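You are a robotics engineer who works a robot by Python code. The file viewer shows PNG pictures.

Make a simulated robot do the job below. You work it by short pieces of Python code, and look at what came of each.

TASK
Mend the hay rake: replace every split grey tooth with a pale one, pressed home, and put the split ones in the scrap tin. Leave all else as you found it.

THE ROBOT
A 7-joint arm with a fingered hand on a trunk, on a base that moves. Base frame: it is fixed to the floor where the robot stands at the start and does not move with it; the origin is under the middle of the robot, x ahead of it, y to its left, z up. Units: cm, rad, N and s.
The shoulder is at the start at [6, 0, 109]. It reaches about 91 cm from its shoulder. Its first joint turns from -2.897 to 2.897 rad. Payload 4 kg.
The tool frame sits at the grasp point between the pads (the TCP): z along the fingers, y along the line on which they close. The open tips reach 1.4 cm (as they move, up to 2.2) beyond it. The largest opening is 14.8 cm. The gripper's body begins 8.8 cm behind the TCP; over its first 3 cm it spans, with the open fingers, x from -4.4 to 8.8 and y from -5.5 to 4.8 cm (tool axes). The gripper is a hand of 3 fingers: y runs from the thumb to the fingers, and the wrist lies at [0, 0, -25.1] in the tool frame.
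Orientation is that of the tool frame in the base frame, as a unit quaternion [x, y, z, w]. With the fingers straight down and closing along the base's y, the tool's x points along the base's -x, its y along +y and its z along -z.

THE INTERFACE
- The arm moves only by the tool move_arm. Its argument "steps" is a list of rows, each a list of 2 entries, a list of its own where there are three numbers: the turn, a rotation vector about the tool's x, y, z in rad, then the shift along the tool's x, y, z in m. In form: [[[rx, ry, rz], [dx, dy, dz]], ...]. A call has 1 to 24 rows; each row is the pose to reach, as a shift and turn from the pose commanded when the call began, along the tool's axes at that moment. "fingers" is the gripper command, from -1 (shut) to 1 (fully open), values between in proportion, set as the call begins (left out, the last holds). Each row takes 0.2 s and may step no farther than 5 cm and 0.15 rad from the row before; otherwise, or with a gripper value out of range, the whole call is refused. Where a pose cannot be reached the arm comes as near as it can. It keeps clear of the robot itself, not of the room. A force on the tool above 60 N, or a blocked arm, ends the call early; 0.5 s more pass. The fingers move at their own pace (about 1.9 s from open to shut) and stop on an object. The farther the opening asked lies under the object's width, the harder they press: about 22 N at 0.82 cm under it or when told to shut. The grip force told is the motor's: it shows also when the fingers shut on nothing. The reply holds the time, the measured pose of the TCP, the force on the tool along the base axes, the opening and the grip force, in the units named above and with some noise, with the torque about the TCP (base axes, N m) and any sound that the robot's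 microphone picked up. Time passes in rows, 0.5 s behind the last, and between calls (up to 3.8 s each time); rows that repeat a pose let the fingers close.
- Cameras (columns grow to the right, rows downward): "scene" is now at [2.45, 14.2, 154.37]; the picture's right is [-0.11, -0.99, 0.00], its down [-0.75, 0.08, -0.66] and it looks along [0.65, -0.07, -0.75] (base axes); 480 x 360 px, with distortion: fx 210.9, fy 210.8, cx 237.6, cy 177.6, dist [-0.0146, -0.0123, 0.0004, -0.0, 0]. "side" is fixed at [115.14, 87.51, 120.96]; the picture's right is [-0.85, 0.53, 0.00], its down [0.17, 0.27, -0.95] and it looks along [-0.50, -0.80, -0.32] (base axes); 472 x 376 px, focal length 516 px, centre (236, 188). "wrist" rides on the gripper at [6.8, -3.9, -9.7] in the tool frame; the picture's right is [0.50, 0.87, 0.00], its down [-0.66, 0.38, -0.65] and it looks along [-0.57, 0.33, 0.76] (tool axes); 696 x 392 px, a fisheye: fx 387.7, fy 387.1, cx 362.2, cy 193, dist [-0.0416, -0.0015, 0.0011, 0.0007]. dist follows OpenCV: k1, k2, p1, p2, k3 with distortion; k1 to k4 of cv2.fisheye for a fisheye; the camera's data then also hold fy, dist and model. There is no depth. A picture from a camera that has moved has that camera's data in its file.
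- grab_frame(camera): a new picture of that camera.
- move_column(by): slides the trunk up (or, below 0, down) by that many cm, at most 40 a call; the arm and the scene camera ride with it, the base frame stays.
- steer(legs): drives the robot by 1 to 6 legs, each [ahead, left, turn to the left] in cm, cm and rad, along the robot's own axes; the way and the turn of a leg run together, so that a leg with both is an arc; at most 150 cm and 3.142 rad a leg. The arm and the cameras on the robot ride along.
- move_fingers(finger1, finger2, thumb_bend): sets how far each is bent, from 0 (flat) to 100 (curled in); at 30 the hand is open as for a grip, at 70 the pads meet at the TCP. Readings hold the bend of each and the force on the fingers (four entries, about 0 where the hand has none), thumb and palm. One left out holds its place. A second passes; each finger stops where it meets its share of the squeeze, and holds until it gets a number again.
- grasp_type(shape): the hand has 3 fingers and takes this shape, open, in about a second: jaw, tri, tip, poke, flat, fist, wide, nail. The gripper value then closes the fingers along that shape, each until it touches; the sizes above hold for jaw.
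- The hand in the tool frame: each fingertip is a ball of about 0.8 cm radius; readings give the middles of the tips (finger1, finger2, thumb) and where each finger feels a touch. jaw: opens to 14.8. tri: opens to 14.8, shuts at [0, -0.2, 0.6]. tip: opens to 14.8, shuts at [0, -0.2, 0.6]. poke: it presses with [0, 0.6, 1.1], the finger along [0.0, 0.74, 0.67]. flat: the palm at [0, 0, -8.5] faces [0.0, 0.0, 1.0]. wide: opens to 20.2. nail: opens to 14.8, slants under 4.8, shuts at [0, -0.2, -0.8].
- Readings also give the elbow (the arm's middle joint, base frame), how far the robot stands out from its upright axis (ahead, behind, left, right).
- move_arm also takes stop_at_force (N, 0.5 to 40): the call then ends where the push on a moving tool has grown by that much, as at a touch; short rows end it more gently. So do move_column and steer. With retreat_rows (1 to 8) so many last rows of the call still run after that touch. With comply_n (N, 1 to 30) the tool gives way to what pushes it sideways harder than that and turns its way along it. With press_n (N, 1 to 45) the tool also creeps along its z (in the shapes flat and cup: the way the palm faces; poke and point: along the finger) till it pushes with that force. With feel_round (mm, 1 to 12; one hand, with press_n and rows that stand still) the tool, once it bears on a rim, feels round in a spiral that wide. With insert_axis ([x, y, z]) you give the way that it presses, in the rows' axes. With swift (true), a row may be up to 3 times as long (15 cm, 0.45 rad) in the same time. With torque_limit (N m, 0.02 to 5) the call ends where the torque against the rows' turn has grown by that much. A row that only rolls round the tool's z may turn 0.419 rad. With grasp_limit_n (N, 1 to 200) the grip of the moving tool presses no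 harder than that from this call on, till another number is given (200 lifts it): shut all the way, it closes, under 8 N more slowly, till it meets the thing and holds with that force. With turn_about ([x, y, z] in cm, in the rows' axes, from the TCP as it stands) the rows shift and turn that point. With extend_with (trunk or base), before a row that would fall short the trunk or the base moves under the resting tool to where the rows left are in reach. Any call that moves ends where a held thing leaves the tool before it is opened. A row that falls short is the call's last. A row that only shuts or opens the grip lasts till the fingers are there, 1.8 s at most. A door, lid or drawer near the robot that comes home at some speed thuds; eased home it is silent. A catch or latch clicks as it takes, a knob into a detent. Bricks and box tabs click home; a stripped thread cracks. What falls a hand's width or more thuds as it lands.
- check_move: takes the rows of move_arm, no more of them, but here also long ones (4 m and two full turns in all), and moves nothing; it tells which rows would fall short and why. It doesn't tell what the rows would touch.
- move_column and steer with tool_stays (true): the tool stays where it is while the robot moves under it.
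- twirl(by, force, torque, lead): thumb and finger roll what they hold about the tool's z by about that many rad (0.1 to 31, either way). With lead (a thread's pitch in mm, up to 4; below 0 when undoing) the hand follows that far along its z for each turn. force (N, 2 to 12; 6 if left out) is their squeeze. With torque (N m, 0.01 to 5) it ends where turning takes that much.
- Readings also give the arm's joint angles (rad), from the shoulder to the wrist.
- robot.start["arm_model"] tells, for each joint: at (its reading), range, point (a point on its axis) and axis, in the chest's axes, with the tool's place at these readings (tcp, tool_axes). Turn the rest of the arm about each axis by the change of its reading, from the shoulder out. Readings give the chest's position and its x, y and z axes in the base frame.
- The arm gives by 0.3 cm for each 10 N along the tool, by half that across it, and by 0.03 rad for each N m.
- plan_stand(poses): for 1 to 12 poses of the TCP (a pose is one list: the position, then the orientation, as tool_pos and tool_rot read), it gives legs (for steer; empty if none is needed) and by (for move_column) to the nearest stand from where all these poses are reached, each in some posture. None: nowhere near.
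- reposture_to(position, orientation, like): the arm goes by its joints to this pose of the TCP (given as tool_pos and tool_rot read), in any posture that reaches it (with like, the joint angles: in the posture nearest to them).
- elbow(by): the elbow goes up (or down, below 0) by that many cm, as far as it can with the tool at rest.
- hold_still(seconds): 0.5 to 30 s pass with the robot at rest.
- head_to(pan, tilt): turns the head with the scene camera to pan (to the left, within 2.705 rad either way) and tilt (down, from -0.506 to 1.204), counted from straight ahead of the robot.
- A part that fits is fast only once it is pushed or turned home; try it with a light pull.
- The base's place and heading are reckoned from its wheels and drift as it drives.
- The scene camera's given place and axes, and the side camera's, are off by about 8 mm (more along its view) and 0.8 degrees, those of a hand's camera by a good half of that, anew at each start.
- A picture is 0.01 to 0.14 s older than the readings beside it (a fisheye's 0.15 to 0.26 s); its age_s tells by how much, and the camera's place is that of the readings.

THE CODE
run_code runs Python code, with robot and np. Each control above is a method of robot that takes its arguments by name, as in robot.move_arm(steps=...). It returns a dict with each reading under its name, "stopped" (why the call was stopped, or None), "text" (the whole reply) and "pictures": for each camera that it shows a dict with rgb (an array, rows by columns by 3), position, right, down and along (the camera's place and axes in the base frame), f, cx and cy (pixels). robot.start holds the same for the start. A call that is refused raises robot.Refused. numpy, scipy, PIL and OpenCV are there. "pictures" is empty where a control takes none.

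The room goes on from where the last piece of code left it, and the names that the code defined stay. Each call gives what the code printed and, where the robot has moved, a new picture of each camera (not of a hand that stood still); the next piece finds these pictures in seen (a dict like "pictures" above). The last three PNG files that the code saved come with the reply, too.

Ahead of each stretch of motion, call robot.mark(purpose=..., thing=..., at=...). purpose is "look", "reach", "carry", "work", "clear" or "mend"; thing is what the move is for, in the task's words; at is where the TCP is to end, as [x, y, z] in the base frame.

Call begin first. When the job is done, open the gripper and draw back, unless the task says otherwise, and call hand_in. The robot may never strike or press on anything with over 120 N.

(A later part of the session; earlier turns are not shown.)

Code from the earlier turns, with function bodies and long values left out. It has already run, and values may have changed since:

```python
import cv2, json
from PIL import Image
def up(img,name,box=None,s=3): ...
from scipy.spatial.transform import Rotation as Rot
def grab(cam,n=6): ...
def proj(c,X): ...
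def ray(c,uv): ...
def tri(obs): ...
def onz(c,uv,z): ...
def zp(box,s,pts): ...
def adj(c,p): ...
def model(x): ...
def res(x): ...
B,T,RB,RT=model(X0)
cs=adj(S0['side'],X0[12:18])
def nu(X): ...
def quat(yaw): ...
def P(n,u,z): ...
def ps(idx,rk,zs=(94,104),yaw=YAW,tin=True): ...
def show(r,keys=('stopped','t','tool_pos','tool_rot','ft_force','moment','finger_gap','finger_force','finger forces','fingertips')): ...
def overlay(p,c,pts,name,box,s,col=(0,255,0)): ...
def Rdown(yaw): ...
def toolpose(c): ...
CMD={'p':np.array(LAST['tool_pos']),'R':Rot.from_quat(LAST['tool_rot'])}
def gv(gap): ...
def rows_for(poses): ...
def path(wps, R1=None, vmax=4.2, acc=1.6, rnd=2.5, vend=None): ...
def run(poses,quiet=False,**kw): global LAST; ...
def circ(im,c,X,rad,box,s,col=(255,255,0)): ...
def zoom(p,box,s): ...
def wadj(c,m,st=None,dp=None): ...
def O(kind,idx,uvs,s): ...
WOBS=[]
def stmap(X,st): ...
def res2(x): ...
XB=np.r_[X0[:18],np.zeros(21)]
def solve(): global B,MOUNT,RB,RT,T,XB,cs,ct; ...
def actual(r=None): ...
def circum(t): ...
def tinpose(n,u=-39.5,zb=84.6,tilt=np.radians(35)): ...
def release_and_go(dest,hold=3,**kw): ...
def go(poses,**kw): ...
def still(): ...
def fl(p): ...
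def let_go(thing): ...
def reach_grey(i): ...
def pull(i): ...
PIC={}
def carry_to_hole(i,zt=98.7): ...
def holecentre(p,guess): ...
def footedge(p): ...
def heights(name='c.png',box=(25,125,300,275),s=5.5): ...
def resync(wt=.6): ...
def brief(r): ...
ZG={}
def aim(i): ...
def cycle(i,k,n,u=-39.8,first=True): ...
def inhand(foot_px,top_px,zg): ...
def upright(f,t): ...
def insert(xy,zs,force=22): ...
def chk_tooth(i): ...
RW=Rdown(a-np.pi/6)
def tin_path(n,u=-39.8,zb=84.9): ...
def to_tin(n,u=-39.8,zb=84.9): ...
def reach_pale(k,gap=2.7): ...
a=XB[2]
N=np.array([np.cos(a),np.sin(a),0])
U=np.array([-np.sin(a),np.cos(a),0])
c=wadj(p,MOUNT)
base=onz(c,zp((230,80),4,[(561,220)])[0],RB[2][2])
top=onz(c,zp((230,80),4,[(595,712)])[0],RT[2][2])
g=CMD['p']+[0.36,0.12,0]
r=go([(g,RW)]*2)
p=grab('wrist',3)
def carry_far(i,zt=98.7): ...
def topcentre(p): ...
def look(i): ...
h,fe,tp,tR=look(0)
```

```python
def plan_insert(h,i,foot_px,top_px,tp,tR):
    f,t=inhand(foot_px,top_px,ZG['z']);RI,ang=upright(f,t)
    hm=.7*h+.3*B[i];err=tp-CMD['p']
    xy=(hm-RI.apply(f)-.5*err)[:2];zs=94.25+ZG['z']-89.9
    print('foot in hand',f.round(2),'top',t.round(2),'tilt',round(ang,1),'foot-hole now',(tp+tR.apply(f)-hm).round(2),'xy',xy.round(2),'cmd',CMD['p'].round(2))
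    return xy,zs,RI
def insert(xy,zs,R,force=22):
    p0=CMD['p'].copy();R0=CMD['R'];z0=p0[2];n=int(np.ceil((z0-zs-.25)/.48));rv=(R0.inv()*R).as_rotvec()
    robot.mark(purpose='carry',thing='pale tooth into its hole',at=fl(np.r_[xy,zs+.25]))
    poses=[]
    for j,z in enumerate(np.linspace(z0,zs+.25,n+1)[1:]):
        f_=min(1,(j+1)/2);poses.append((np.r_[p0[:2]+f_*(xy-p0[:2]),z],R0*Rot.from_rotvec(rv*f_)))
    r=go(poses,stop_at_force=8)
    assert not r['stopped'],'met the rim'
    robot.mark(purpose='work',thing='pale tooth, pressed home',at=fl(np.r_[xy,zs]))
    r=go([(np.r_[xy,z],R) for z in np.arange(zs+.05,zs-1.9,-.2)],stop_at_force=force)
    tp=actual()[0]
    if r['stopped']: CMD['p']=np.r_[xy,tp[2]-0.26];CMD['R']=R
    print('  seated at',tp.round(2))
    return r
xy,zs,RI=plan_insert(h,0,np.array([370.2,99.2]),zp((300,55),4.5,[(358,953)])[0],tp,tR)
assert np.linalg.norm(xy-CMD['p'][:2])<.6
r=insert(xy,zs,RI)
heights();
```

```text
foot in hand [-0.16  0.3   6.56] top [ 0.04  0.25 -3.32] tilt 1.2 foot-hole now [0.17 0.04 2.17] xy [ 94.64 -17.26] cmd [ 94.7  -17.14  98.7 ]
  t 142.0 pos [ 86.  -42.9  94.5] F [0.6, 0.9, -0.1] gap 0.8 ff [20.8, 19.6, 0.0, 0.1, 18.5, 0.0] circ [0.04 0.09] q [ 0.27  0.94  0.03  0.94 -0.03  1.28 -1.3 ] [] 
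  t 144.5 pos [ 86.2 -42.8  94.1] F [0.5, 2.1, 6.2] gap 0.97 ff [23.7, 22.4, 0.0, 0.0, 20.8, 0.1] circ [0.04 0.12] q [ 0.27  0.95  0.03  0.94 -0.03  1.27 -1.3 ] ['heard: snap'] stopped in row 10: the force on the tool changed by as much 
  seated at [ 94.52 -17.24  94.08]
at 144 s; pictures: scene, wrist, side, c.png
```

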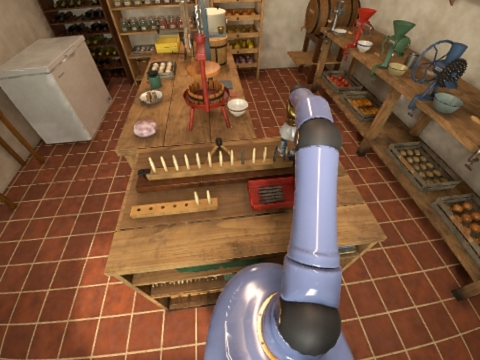

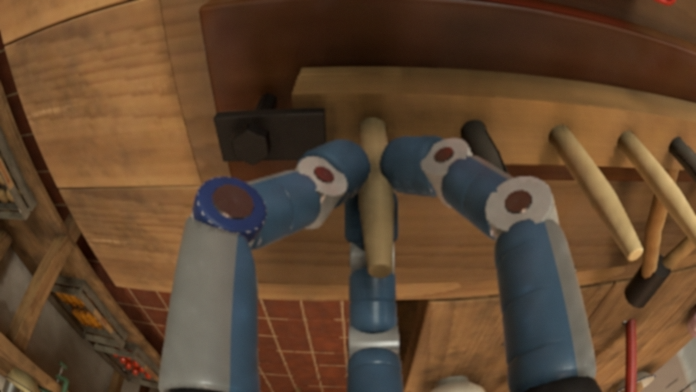

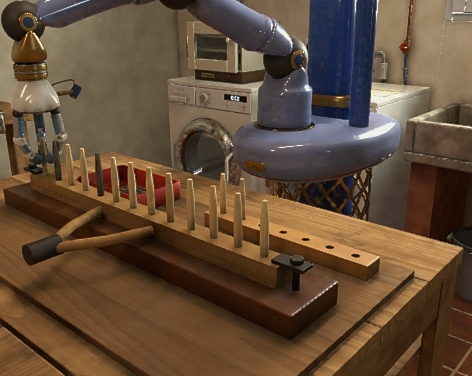

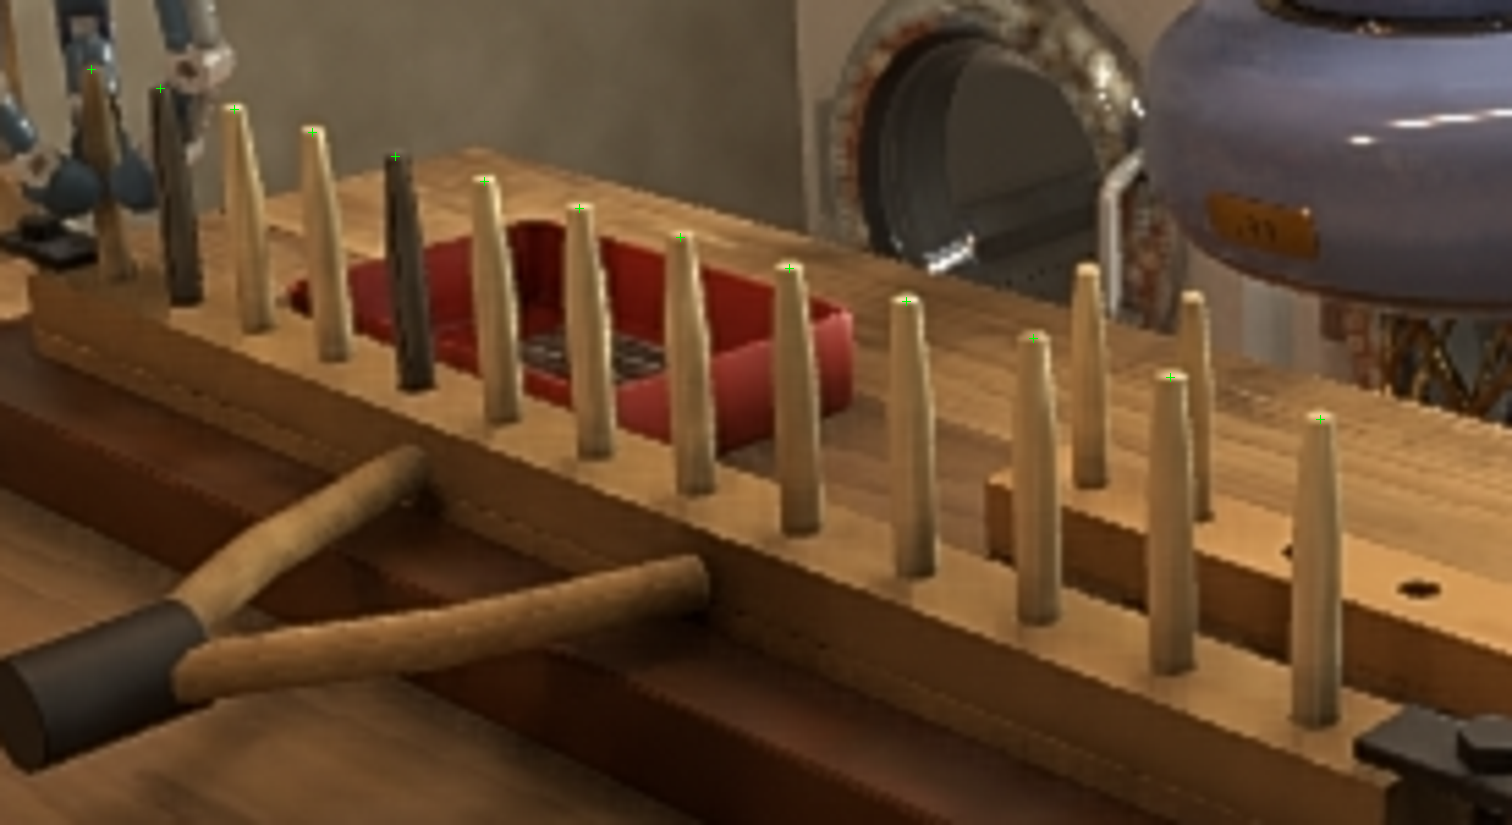

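```python
def reach_grey(i):
    g=np.r_[B[i][:2],94.2];p0=CMD['p'].copy()
    robot.mark(purpose='reach',thing='split grey tooth',at=fl(g))
    r=go(path([np.r_[p0[:2],101.3],np.r_[g[:2],101.3],g],RW,rnd=1.9,vmax=2.6,acc=1.2,vend=.8))
    assert not r['stopped'] and np.linalg.norm(r['ft_force'])<4
    print('  cmd err',(actual()[0]-CMD['p']).round(2))
    return go(still(),fingers=-1)
let_go('pale tooth in the rake')
r=reach_grey(1)
p=grab('wrist',3);im=np.clip(zoom(p,(130,80,610,320),3).astype(float)*1.5,0,255).astype(np.uint8);Image.fromarray(im).save('b.png')
```

```text
t 146.7 pos [ 86.2 -42.7  94.1] F [-0.2, 0.2, -0.1] gap 3.55 ff [0.0, 0.0, 0.0, 0.1, 0.1, 0.1] circ [-0.01  0.08] q [ 0.27  0.95  0.03  0.94 -0.03  1.27 -1.29] [] 
  t 149.1 pos [ 86.1 -38.2  94.2] F [-0.1, 0.2, 0.5] gap 3.55 ff [0.0, 0.1, 0.1, 0.1, 0.1, 0.0] circ [-0.01  0.08] q [ 0.2   0.89  0.04  1.04 -0.04  1.21 -1.22] [] 
  cmd err [-0.25 -0.11  0.14]
  t 150.9 pos [ 86.2 -38.3  94.2] F [0.4, 0.3, 0.2] gap 0.69 ff [14.3, 14.6, 0.1, 0.0, 13.8, 0.0] circ [0.01 0.23] q [ 0.2   0.89  0.04  1.04 -0.04  1.21 -1.22] []
at 151 s; pictures: scene, wrist, side, b.png
```

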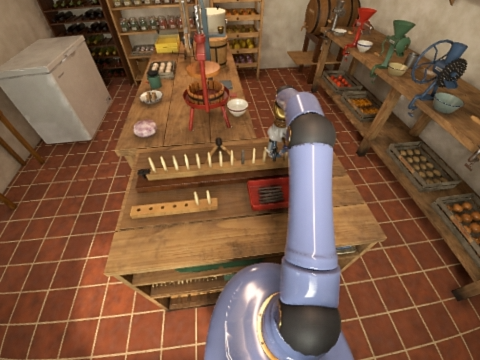

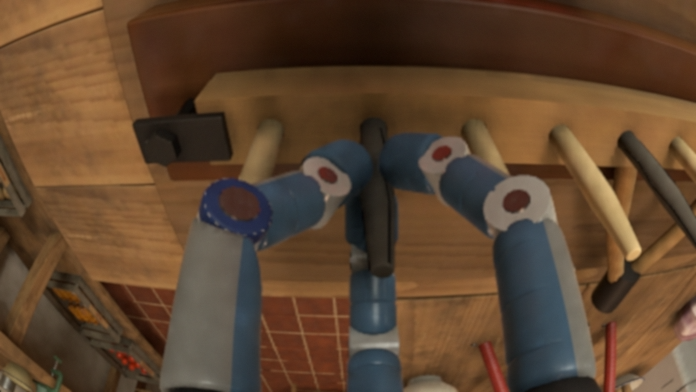

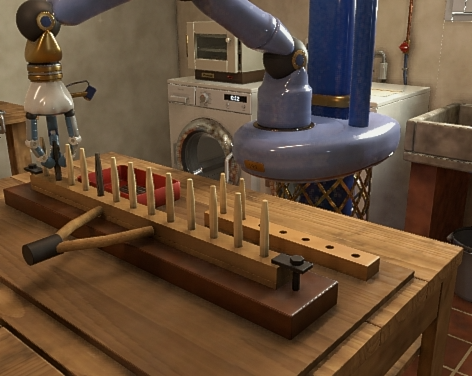

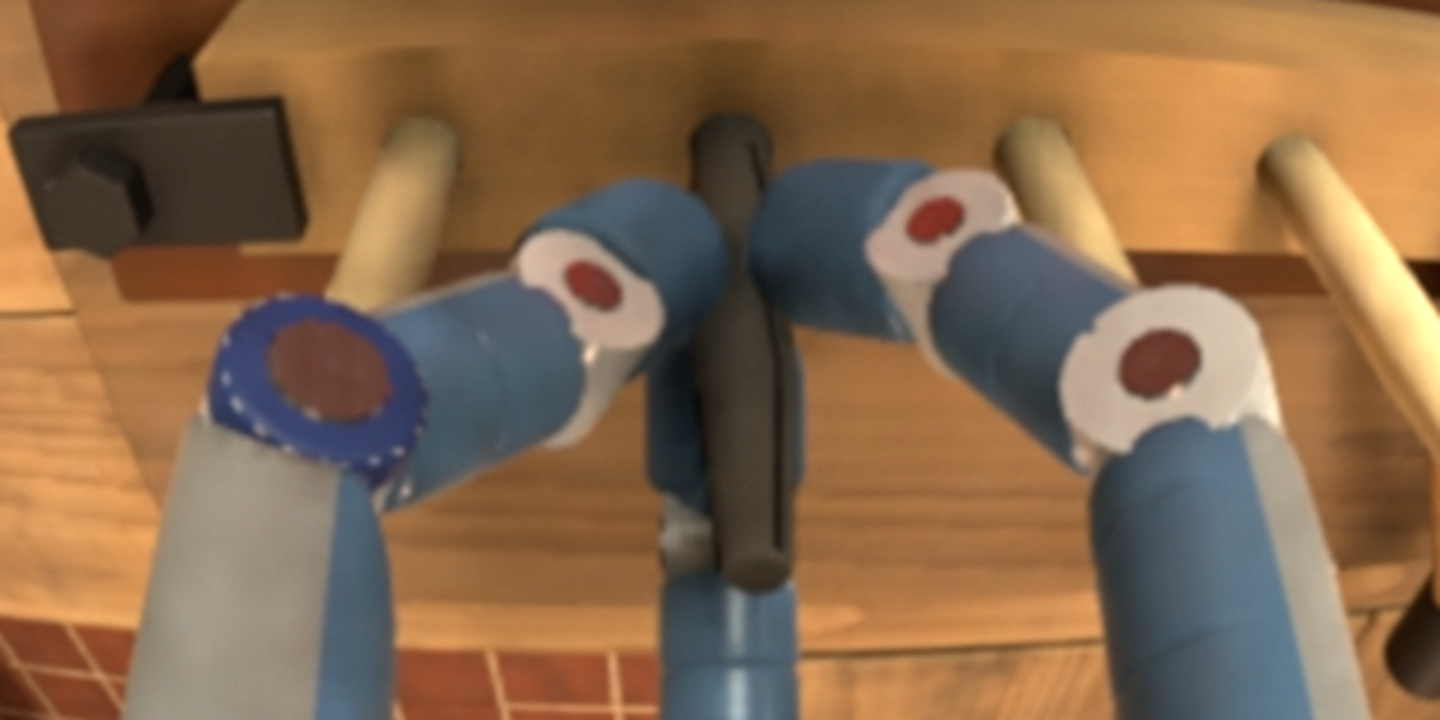

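```python
TINSHIFT=(B[2]-P(86.2,-33.3,B[2][2]));print(TINSHIFT.round(2))
r=pull(1);assert 'pop' in r['text']
e1=actual()[0]-CMD['p'];print('  cmd err',e1.round(2))
PIC['h1']=p=grab('wrist',2);c=wadj(p,MOUNT);hp=holecentre(p,proj(c,B[1])[0]);print('  hole',onz(c,hp,B[1][2]).round(2),B[1].round(2))
to_tin(68.3)
PIC['tin1']=grab('wrist',1);up(PIC['tin1']['rgb'],'a.png',None,1.3)
e2=actual()[0]-CMD['p'];CMD['p']=CMD['p']+(e1+e2)/2*[1,1,.7];print('  fix',((e1+e2)/2).round(2))
reach_pale(1,3.0)
p=grab('wrist',3);PIC['pre1']=p;tp,tR=toolpose(p);print('in hand',tR.inv().apply(np.r_[RB[1][:2],89.3]-tp).round(2))
overlay(p,wadj(p,MOUNT),np.r_[RB,RT],'b.png',(230,90,630,300),3.8)
```

```text
[ 0.15 -0.2   0.  ]
  t 153.4 pos [ 86.1 -38.2  98.8] F [-0.2, -0.3, -0.2] gap 0.76 ff [19.0, 19.0, 0.0, 0.0, 17.2, 0.0] circ [-0.03  0.23] q [ 0.2   0.86  0.04  0.97 -0.04  1.32 -1.22] ['heard: pop'] 
  cmd err [-0.27 -0.1   0.12]
  hole [ 93.27 -12.61  89.95] [ 93.49 -12.69  89.95]
  t 155.5 pos [ 68.4 -36.5  89.9] F [0.0, 0.4, -0.7] gap 0.79 ff [20.7, 21.0, 0.0, 0.0, 17.1, 0.0] circ [-0.03  0.3 ] q [-0.23  0.56 -0.13  2.01 -0.77  0.82 -0.85] [] 
  cmd err [ 0.02 -0.07 -0.02]
  t 156.9 pos [ 68.4 -36.5  89.9] F [-0.5, 0.0, -0.2] gap 3.69 ff [0.1, 0.0, 0.1, 0.0, 0.1, 0.0] circ [-0.04  0.07] q [-0.23  0.56 -0.13  2.01 -0.77  0.82 -0.85] [] 
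  fix [-0.13 -0.09  0.08]
[(70.1, -11.5, 98.3), (70.5, -7.4, 98.2), (70.7, -4.7, 96.5), (70.8, -4.6, 93.7), (70.8, -4.6, 91.6), (70.8, -4.6, 90.4), (70.8, -4.6, 89.9)]
  t 160.2 pos [70.7 -4.6 89.9] F [0.2, 0.7, 0.0] gap 2.96 ff [0.0, 0.0, 0.0, 0.0, 0.1, 0.0] circ [0.05 0.04] q [-0.39  0.64  0.13  1.68 -0.1   0.83 -0.49] [] 
  cmd err [-0.1  -0.14  0.03]
in hand [-0.07  0.16  0.63]
at 160 s; pictures: scene, wrist, side, a.png, b.png
```

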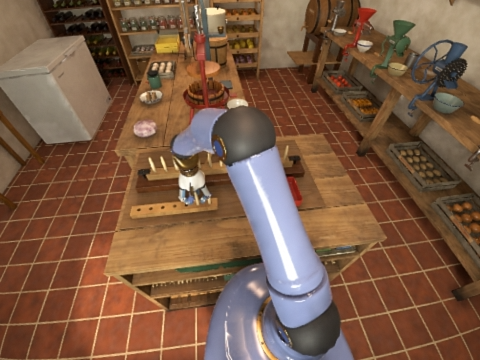

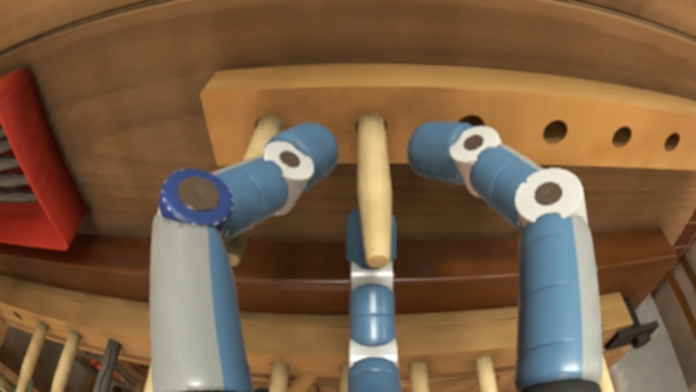

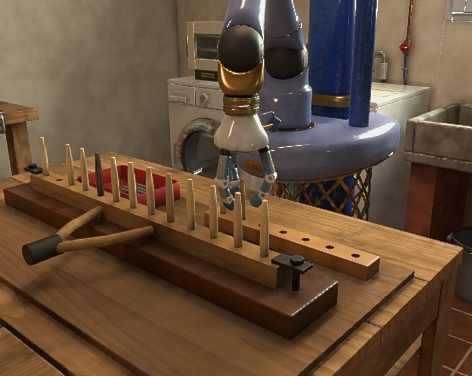

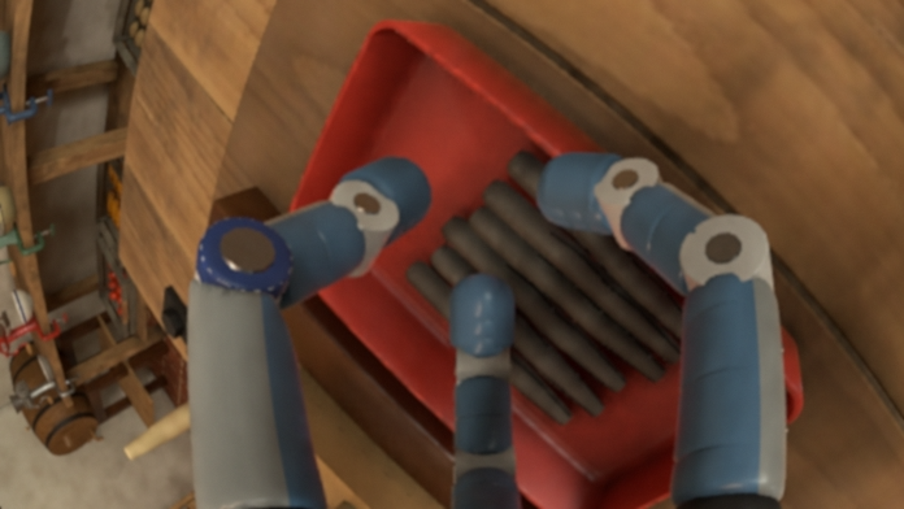

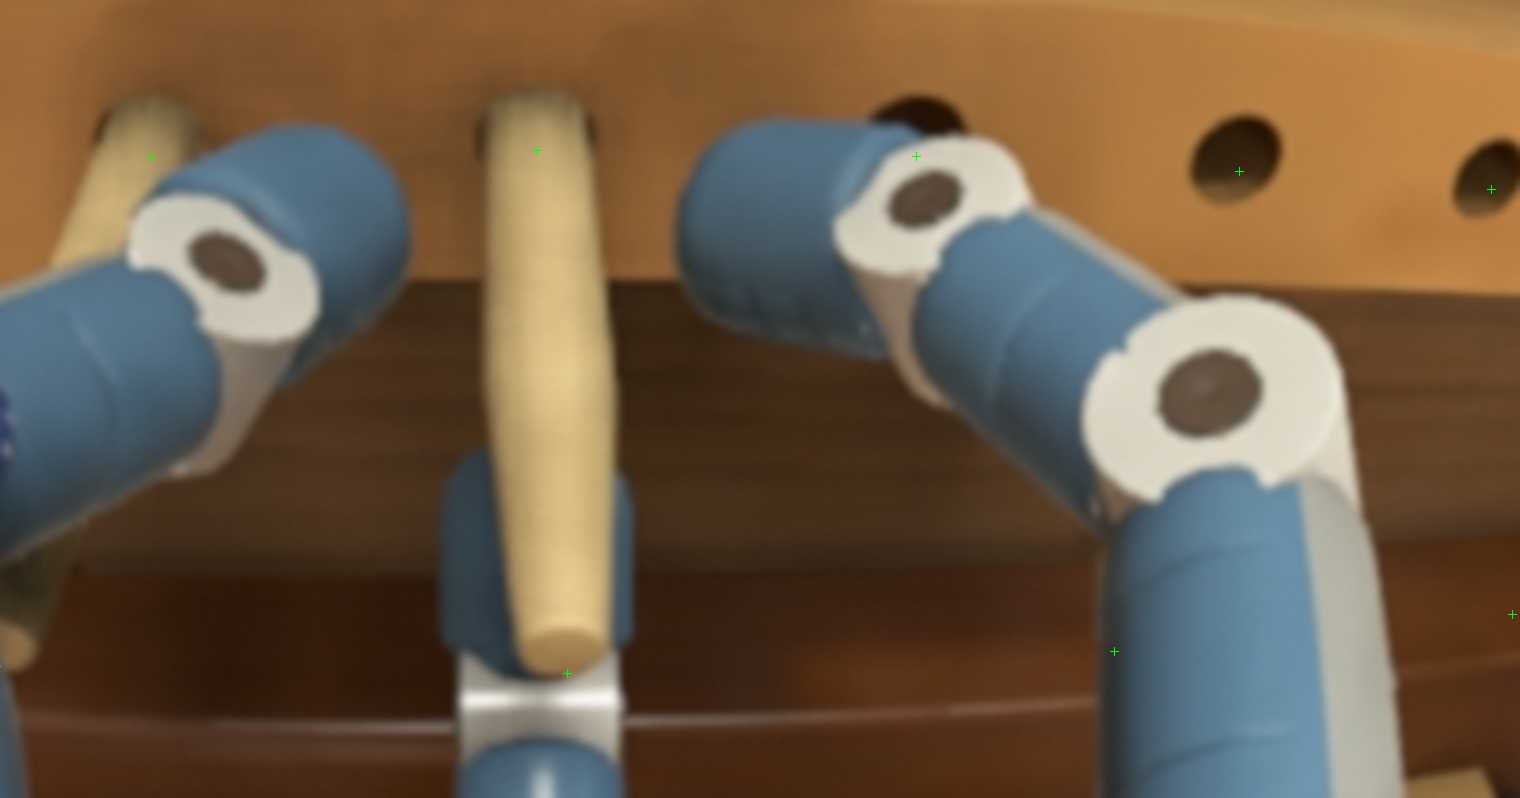

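```python
CMD['p']=CMD['p']+[-0.06,-0.1,0]
g=CMD['p']+U*0.12+N*0.04
robot.mark(purpose='reach',thing='pale tooth',at=fl(g))
r=go([(g,RW)]*3,fingers=-1,grasp_limit_n=7)
tp,tR=actual();ZG['z']=float(tp[2]);print(tp,r['fingertips'])
assert min(r['finger forces'][0],r['finger forces'][1],r['finger forces'][4])>.7 and np.linalg.norm(circum(r['fingertips'])[0])<.25
carry_far(1)
h,fe,tp,tR=look(1)
```

```text
t 161.3 pos [70.6 -4.6 90. ] F [-0.6, -0.1, 2.4] gap 0.27 ff [2.5, 2.4, 0.0, 0.1, 2.7, 0.0] circ [0.04 0.04] q [-0.39  0.64  0.13  1.68 -0.1   0.83 -0.49] [] 
[69.31526899 15.36765473 90.12592905] [[1.14, 0.59, 0.75], [-1.08, 0.55, 0.76], [-0.01, -1.19, 0.7]]
[(70.7, -4.6, 90.6), (70.7, -4.6, 92.2), (70.7, -4.6, 94.7), (72.6, -5.5, 97.3), (75.8, -7.6, 98.2), (77.6, -11.1, 98.8), (78.1, -15.0, 99.1), (78.5, -19.0, 99.3), (79.0, -22.9, 99.6), (79.5, -26.9, 99.8), (80.0, -30.8, 100.1), (80.4, -34.5, 100.3), (81.9, -37.1, 100.4), (84.2, -37.8, 100.4), (85.8, -38.1, 100.1), (86.2, -38.1, 99.1), (86.2, -38.1, 98.7)]
  t 165.2 pos [ 86.4 -37.9  98.7] F [0.5, 0.4, -0.3] gap 0.88 ff [19.3, 20.4, 0.1, 0.1, 18.4, 0.1] circ [-0.13  0.06] q [ 0.2   0.86  0.05  0.96 -0.04  1.32 -1.21] [] 
hole seen [ 93.4  -12.57  89.95] model [ 93.49 -12.69  89.95] foot px [366.  96.] 23.7 tcp [ 93.49 -12.46  98.65] cmd [ 93.43 -12.72  98.7 ] {'z': 90.1259290505058}
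at 165 s; pictures: scene, wrist, side, c.png
```

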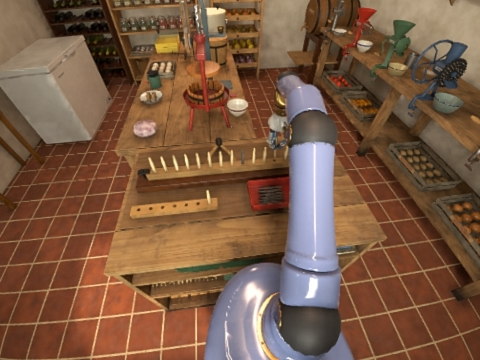

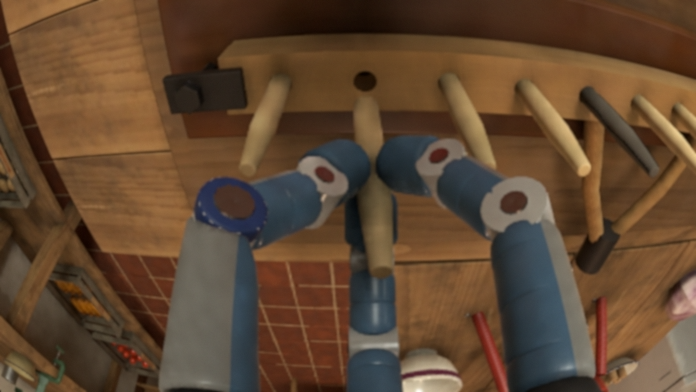

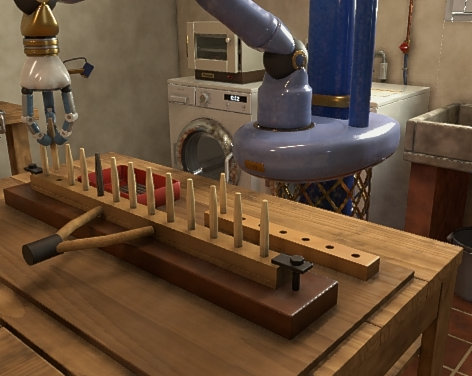

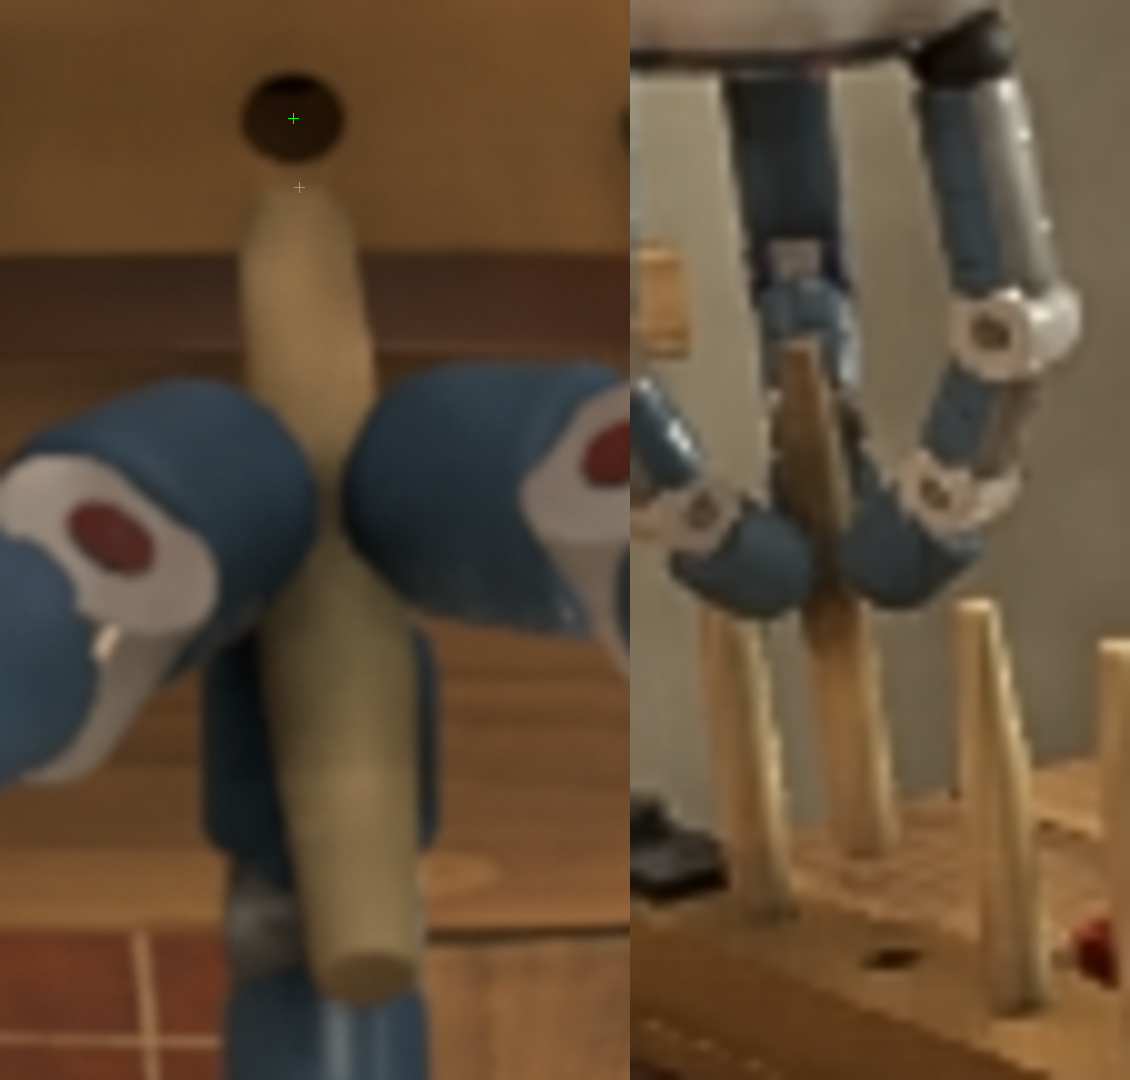

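```python
ZG['z']=89.95
xy,zs,RI=plan_insert(h,1,np.array([365.7,96.0]),zp((300,55),4.5,[(368,978)])[0],tp,tR)
xy=xy-0.2*(tp-CMD['p'])[:2]
assert np.linalg.norm(xy-CMD['p'][:2])<.7
r=insert(xy,zs,RI)
heights();
```

```text
foot in hand [-0.11  0.02  6.55] top [-0.15  0.44 -3.33] tilt 2.4 foot-hole now [0.2  0.15 2.15] xy [ 93.19 -12.99] cmd [ 93.43 -12.72  98.7 ]
  t 167.4 pos [ 86.  -38.2  94.4] F [-0.9, 1.3, 0.3] gap 0.9 ff [20.7, 21.3, 0.0, 0.0, 17.5, 0.0] circ [-0.13  0.06] q [ 0.23  0.87  0.07  1.07 -0.01  1.18 -1.24] [] 
  t 169.8 pos [ 86.1 -38.3  94.1] F [-1.9, 1.1, 4.4] gap 0.99 ff [21.8, 22.2, 0.1, 0.0, 21.5, 0.1] circ [-0.13  0.08] q [ 0.23  0.88  0.07  1.08 -0.01  1.17 -1.24] ['heard: snap'] stopped in row 9: the force on the tool changed by as much a
  seated at [ 93.23 -12.84  94.34]
at 170 s; pictures: scene, wrist, side, c.png
```

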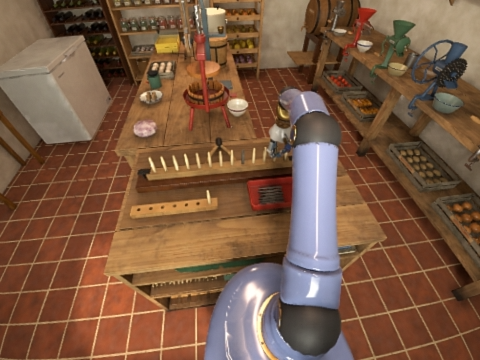

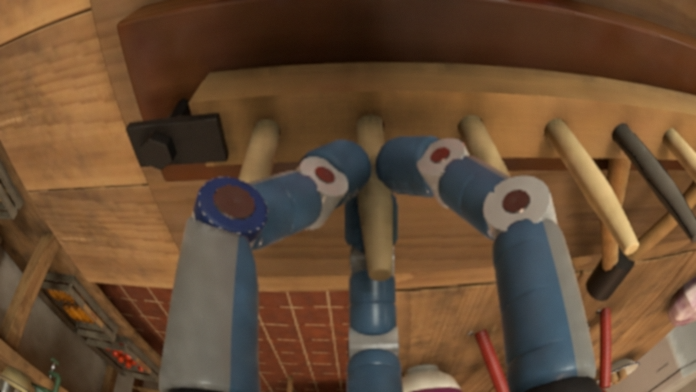

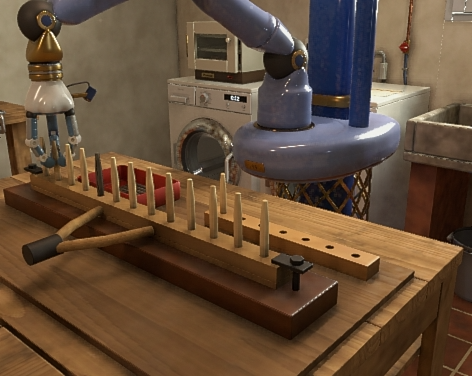

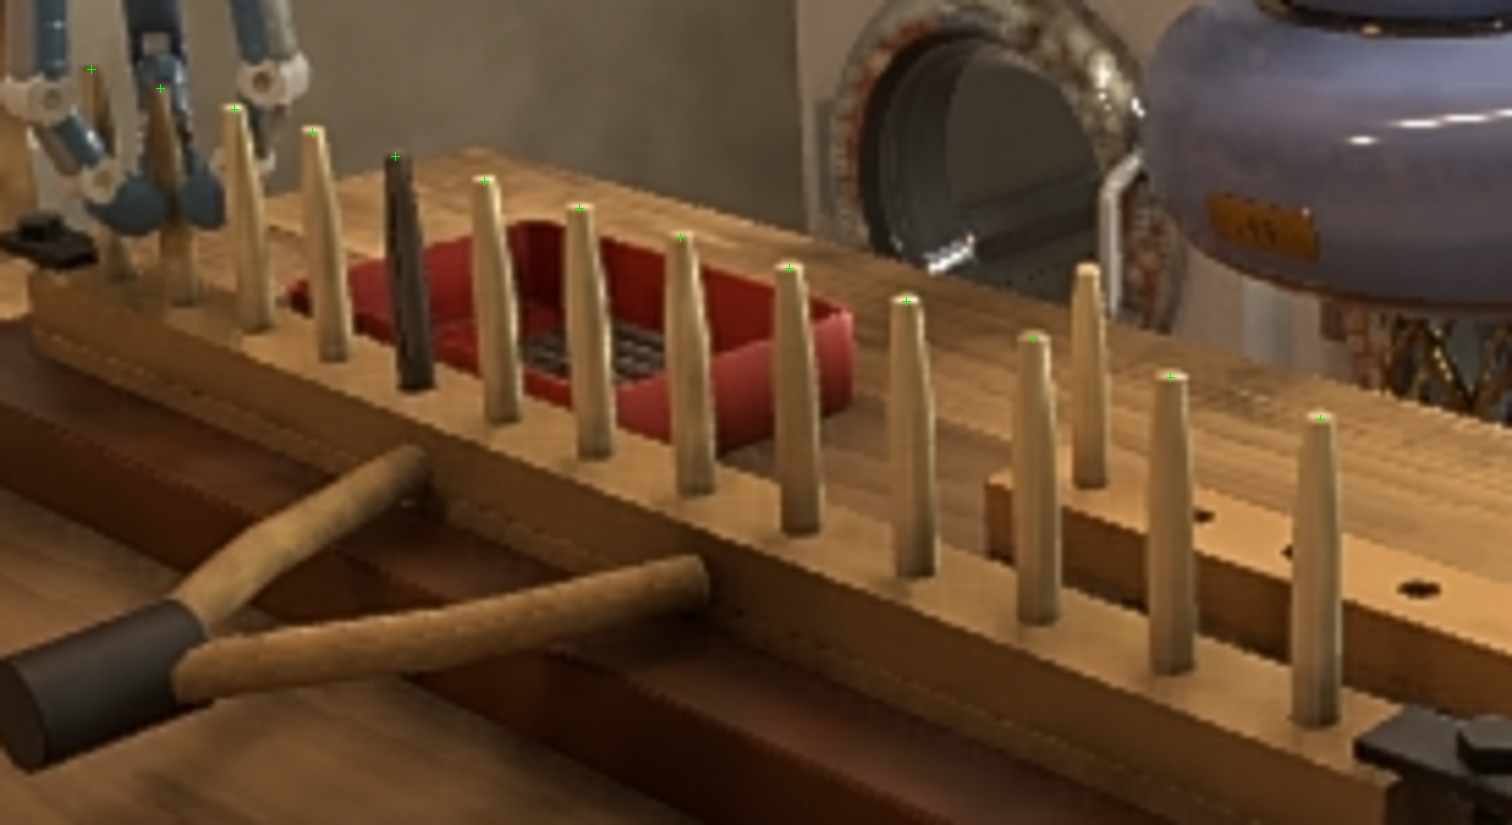

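```python
let_go('pale tooth in the rake')
CMD['p']=CMD['p']+[0.03,0.1,0]
r=reach_grey(4)
assert min(r['finger forces'][0],r['finger forces'][1],r['finger forces'][4])>6
r=pull(4);assert 'pop' in r['text']
e1=actual()[0]-CMD['p'];print('  cmd err',e1.round(2))
PIC['h4']=p=grab('wrist',2);c=wadj(p,MOUNT);hp=holecentre(p,proj(c,B[4])[0]);print('  hole',onz(c,hp,B[4][2]).round(2),B[4].round(2))
up(p['rgb'],'c.png',None,1.6)
to_tin(72.0,-39.8,85.8)
PIC['tin4']=grab('wrist',1);up(PIC['tin4']['rgb'],'a.png',None,1.3)
e2=actual()[0]-CMD['p'];CMD['p']=CMD['p']+(e1+e2)/2*[.6,.6,.7];print('  fix',((e1+e2)/2).round(2))
reach_pale(0,3.0)
p=grab('wrist',3);PIC['pre0']=p;tp,tR=toolpose(p);print('in hand',tR.inv().apply(np.r_[RB[0][:2],89.3]-tp).round(2))
overlay(p,wadj(p,MOUNT),np.r_[RB,RT],'b.png',(230,90,630,300),3.8)
```

```text
t 171.6 pos [ 86.1 -38.3  94.1] F [0.1, 0.1, -0.8] gap 3.66 ff [0.0, 0.1, 0.0, 0.1, 0.0, 0.0] circ [ 0.12 -0.01] q [ 0.23  0.88  0.07  1.08 -0.01  1.17 -1.24] [] 
  t 174.7 pos [ 86.3 -24.4  94.1] F [-0.5, 0.0, 0.4] gap 3.66 ff [0.0, 0.0, 0.0, 0.0, 0.0, 0.0] circ [ 0.12 -0.01] q [-0.01  0.87  0.08  1.1  -0.06  1.18 -0.97] [] 
  cmd err [0.01 0.02 0.  ]
  t 176.4 pos [ 86.3 -24.4  94.1] F [-0.2, -0.1, 0.5] gap 0.71 ff [11.0, 9.3, 0.0, 0.0, 9.9, 0.0] circ [ 0.22 -0.08] q [-0.01  0.87  0.08  1.1  -0.06  1.18 -0.97] [] 
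  t 178.8 pos [ 86.3 -24.2  98.6] F [-0.1, -0.1, 0.1] gap 0.78 ff [15.6, 13.1, 0.1, 0.0, 14.0, 0.0] circ [ 0.22 -0.08] q [-0.01  0.83  0.08  1.03 -0.06  1.28 -0.97] ['heard: pop'] 
  cmd err [-0.11  0.1  -0.18]
  hole [89.51  0.63 89.95] [89.65  0.58 89.95]
  t 181.1 pos [ 72.2 -36.5  90.7] F [0.5, -0.2, -0.5] gap 0.78 ff [17.6, 13.1, 0.1, 0.1, 14.4, 0.0] circ [ 0.22 -0.09] q [-0.22  0.62 -0.12  1.86 -0.72  0.88 -0.93] [] 
  cmd err [ 0.13  0.12 -0.13]
  t 182.4 pos [ 72.2 -36.5  90.7] F [-0.1, -0.4, 0.2] gap 3.45 ff [0.0, 0.0, 0.0, 0.0, 0.0, 0.0] circ [0.03 0.05] q [-0.22  0.62 -0.12  1.86 -0.72  0.88 -0.93] [] 
  fix [ 0.03  0.12 -0.17]
[(71.2, -15.7, 98.6), (70.9, -11.7, 98.4), (70.8, -9.2, 96.4), (70.8, -9.1, 93.6), (70.8, -9.1, 91.6), (70.8, -9.1, 90.4), (70.8, -9.1, 89.9)]
  t 185.9 pos [70.9 -9.3 89.8] F [-0.2, -0.2, -0.5] gap 3.04 ff [0.0, 0.0, 0.1, 0.0, 0.0, 0.0] circ [0.   0.04] q [-0.31  0.59  0.11  1.76 -0.09  0.8  -0.59] [] 
  cmd err [ 0.05 -0.16  0.14]
in hand [0.08 0.15 0.74]
at 186 s; pictures: scene, wrist, side, c.png, a.png, b.png
```

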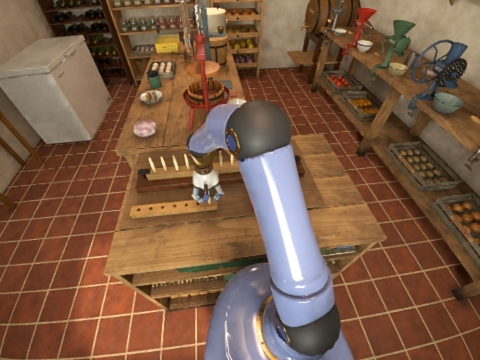

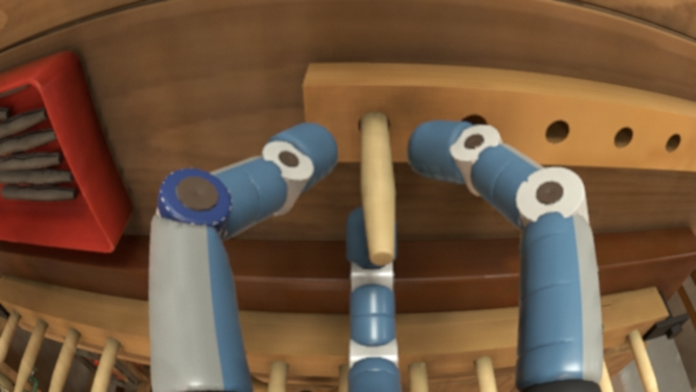

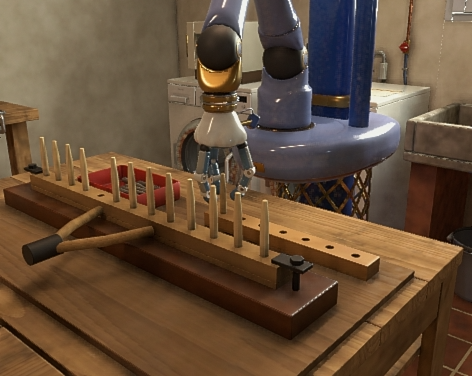

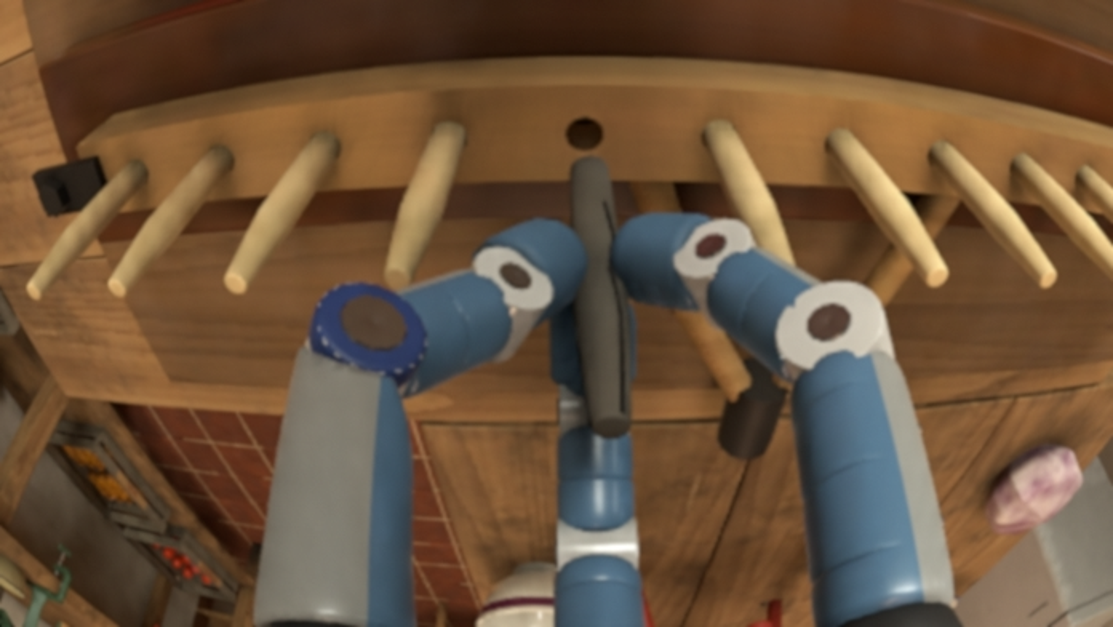

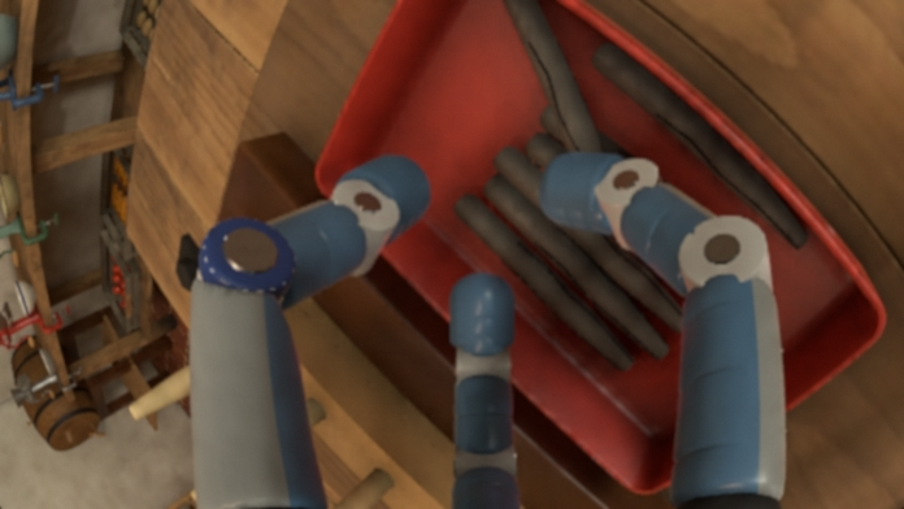

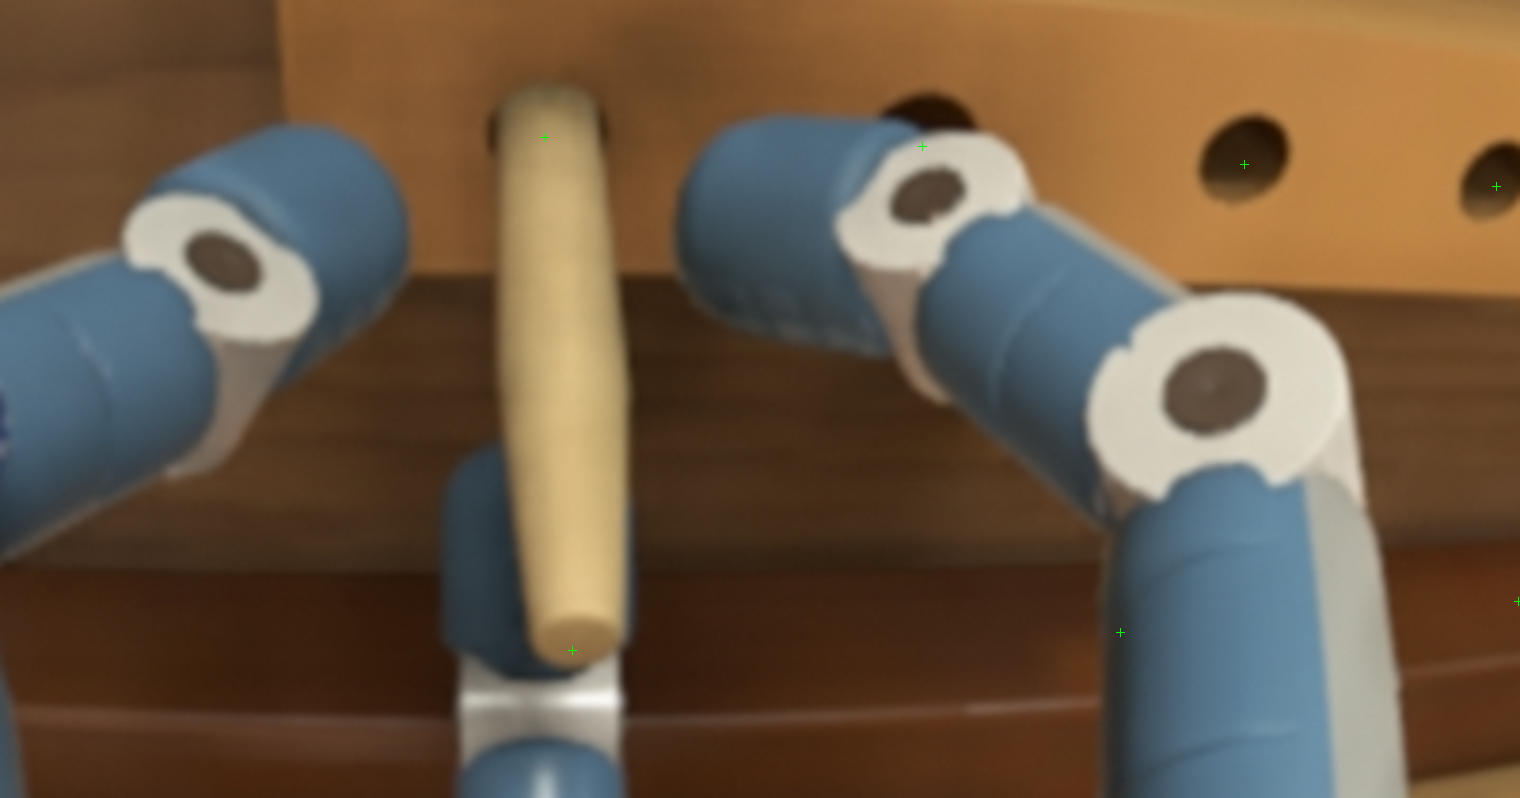

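```python
g=CMD['p']+U*0.17
robot.mark(purpose='reach',thing='pale tooth',at=fl(g))
r=go([(g,RW)]*3,fingers=-1,grasp_limit_n=7)
tp,tR=actual();ZG['z']=float(tp[2])-(np.mean([t[2] for t in r['fingertips']])-0.55);print(tp,r['fingertips'],ZG)
assert min(r['finger forces'][0],r['finger forces'][1],r['finger forces'][4])>.7 and np.linalg.norm(circum(r['fingertips'])[0])<.25
carry_to_hole(4) if False else None
p0=CMD['p'].copy();dest=np.r_[B[4][:2],98.7]-np.array([0.08,0.03,0])
robot.mark(purpose='carry',thing='pale tooth',at=fl(np.r_[dest[:2],94.2]))
ps_=path([np.r_[p0[:2],97.0],dest-N*5.5+[0,0,1.8],dest+[0,0,1.6],dest],RW,rnd=[3,3,1.3],acc=1.0,vend=.7,vmax=3.8)
assert 'every row is in reach' in robot.check_move(steps=rows_for(ps_))['text']
r=go(ps_,fingers=-1,grasp_limit_n=200);assert not r['stopped']
h,fe,tp,tR=look(4)
```

```text
t 187.0 pos [70.9 -9.  89.9] F [-0.1, 0.3, 0.3] gap 0.72 ff [1.5, 1.4, 0.1, 0.0, 1.5, 0.1] circ [0.13 0.01] q [-0.31  0.6   0.11  1.75 -0.09  0.8  -0.59] [] 
[70.65407372 10.98729749 89.9619413 ] [[1.2, 0.63, 0.66], [-0.97, 0.56, 0.7], [-0.01, -1.22, 0.46]] {'z': np.float64(89.90527463832669)}
  t 189.9 pos [ 86.2 -24.4  98.7] F [-0.7, 0.2, -0.4] gap 1.01 ff [20.0, 19.7, 0.0, 0.0, 18.3, 0.0] circ [ 0.16 -0.04] q [-0.03  0.82  0.05  1.03 -0.04  1.28 -0.97] [] 
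hole seen [89.55  0.72 89.95] model [89.65  0.58 89.95] foot px [369.5  94.1] 23.0 tcp [89.59  0.54 98.77] cmd [89.57  0.55 98.7 ] {'z': np.float64(89.90527463832669)}
at 190 s; pictures: scene, wrist, side, c.png
```

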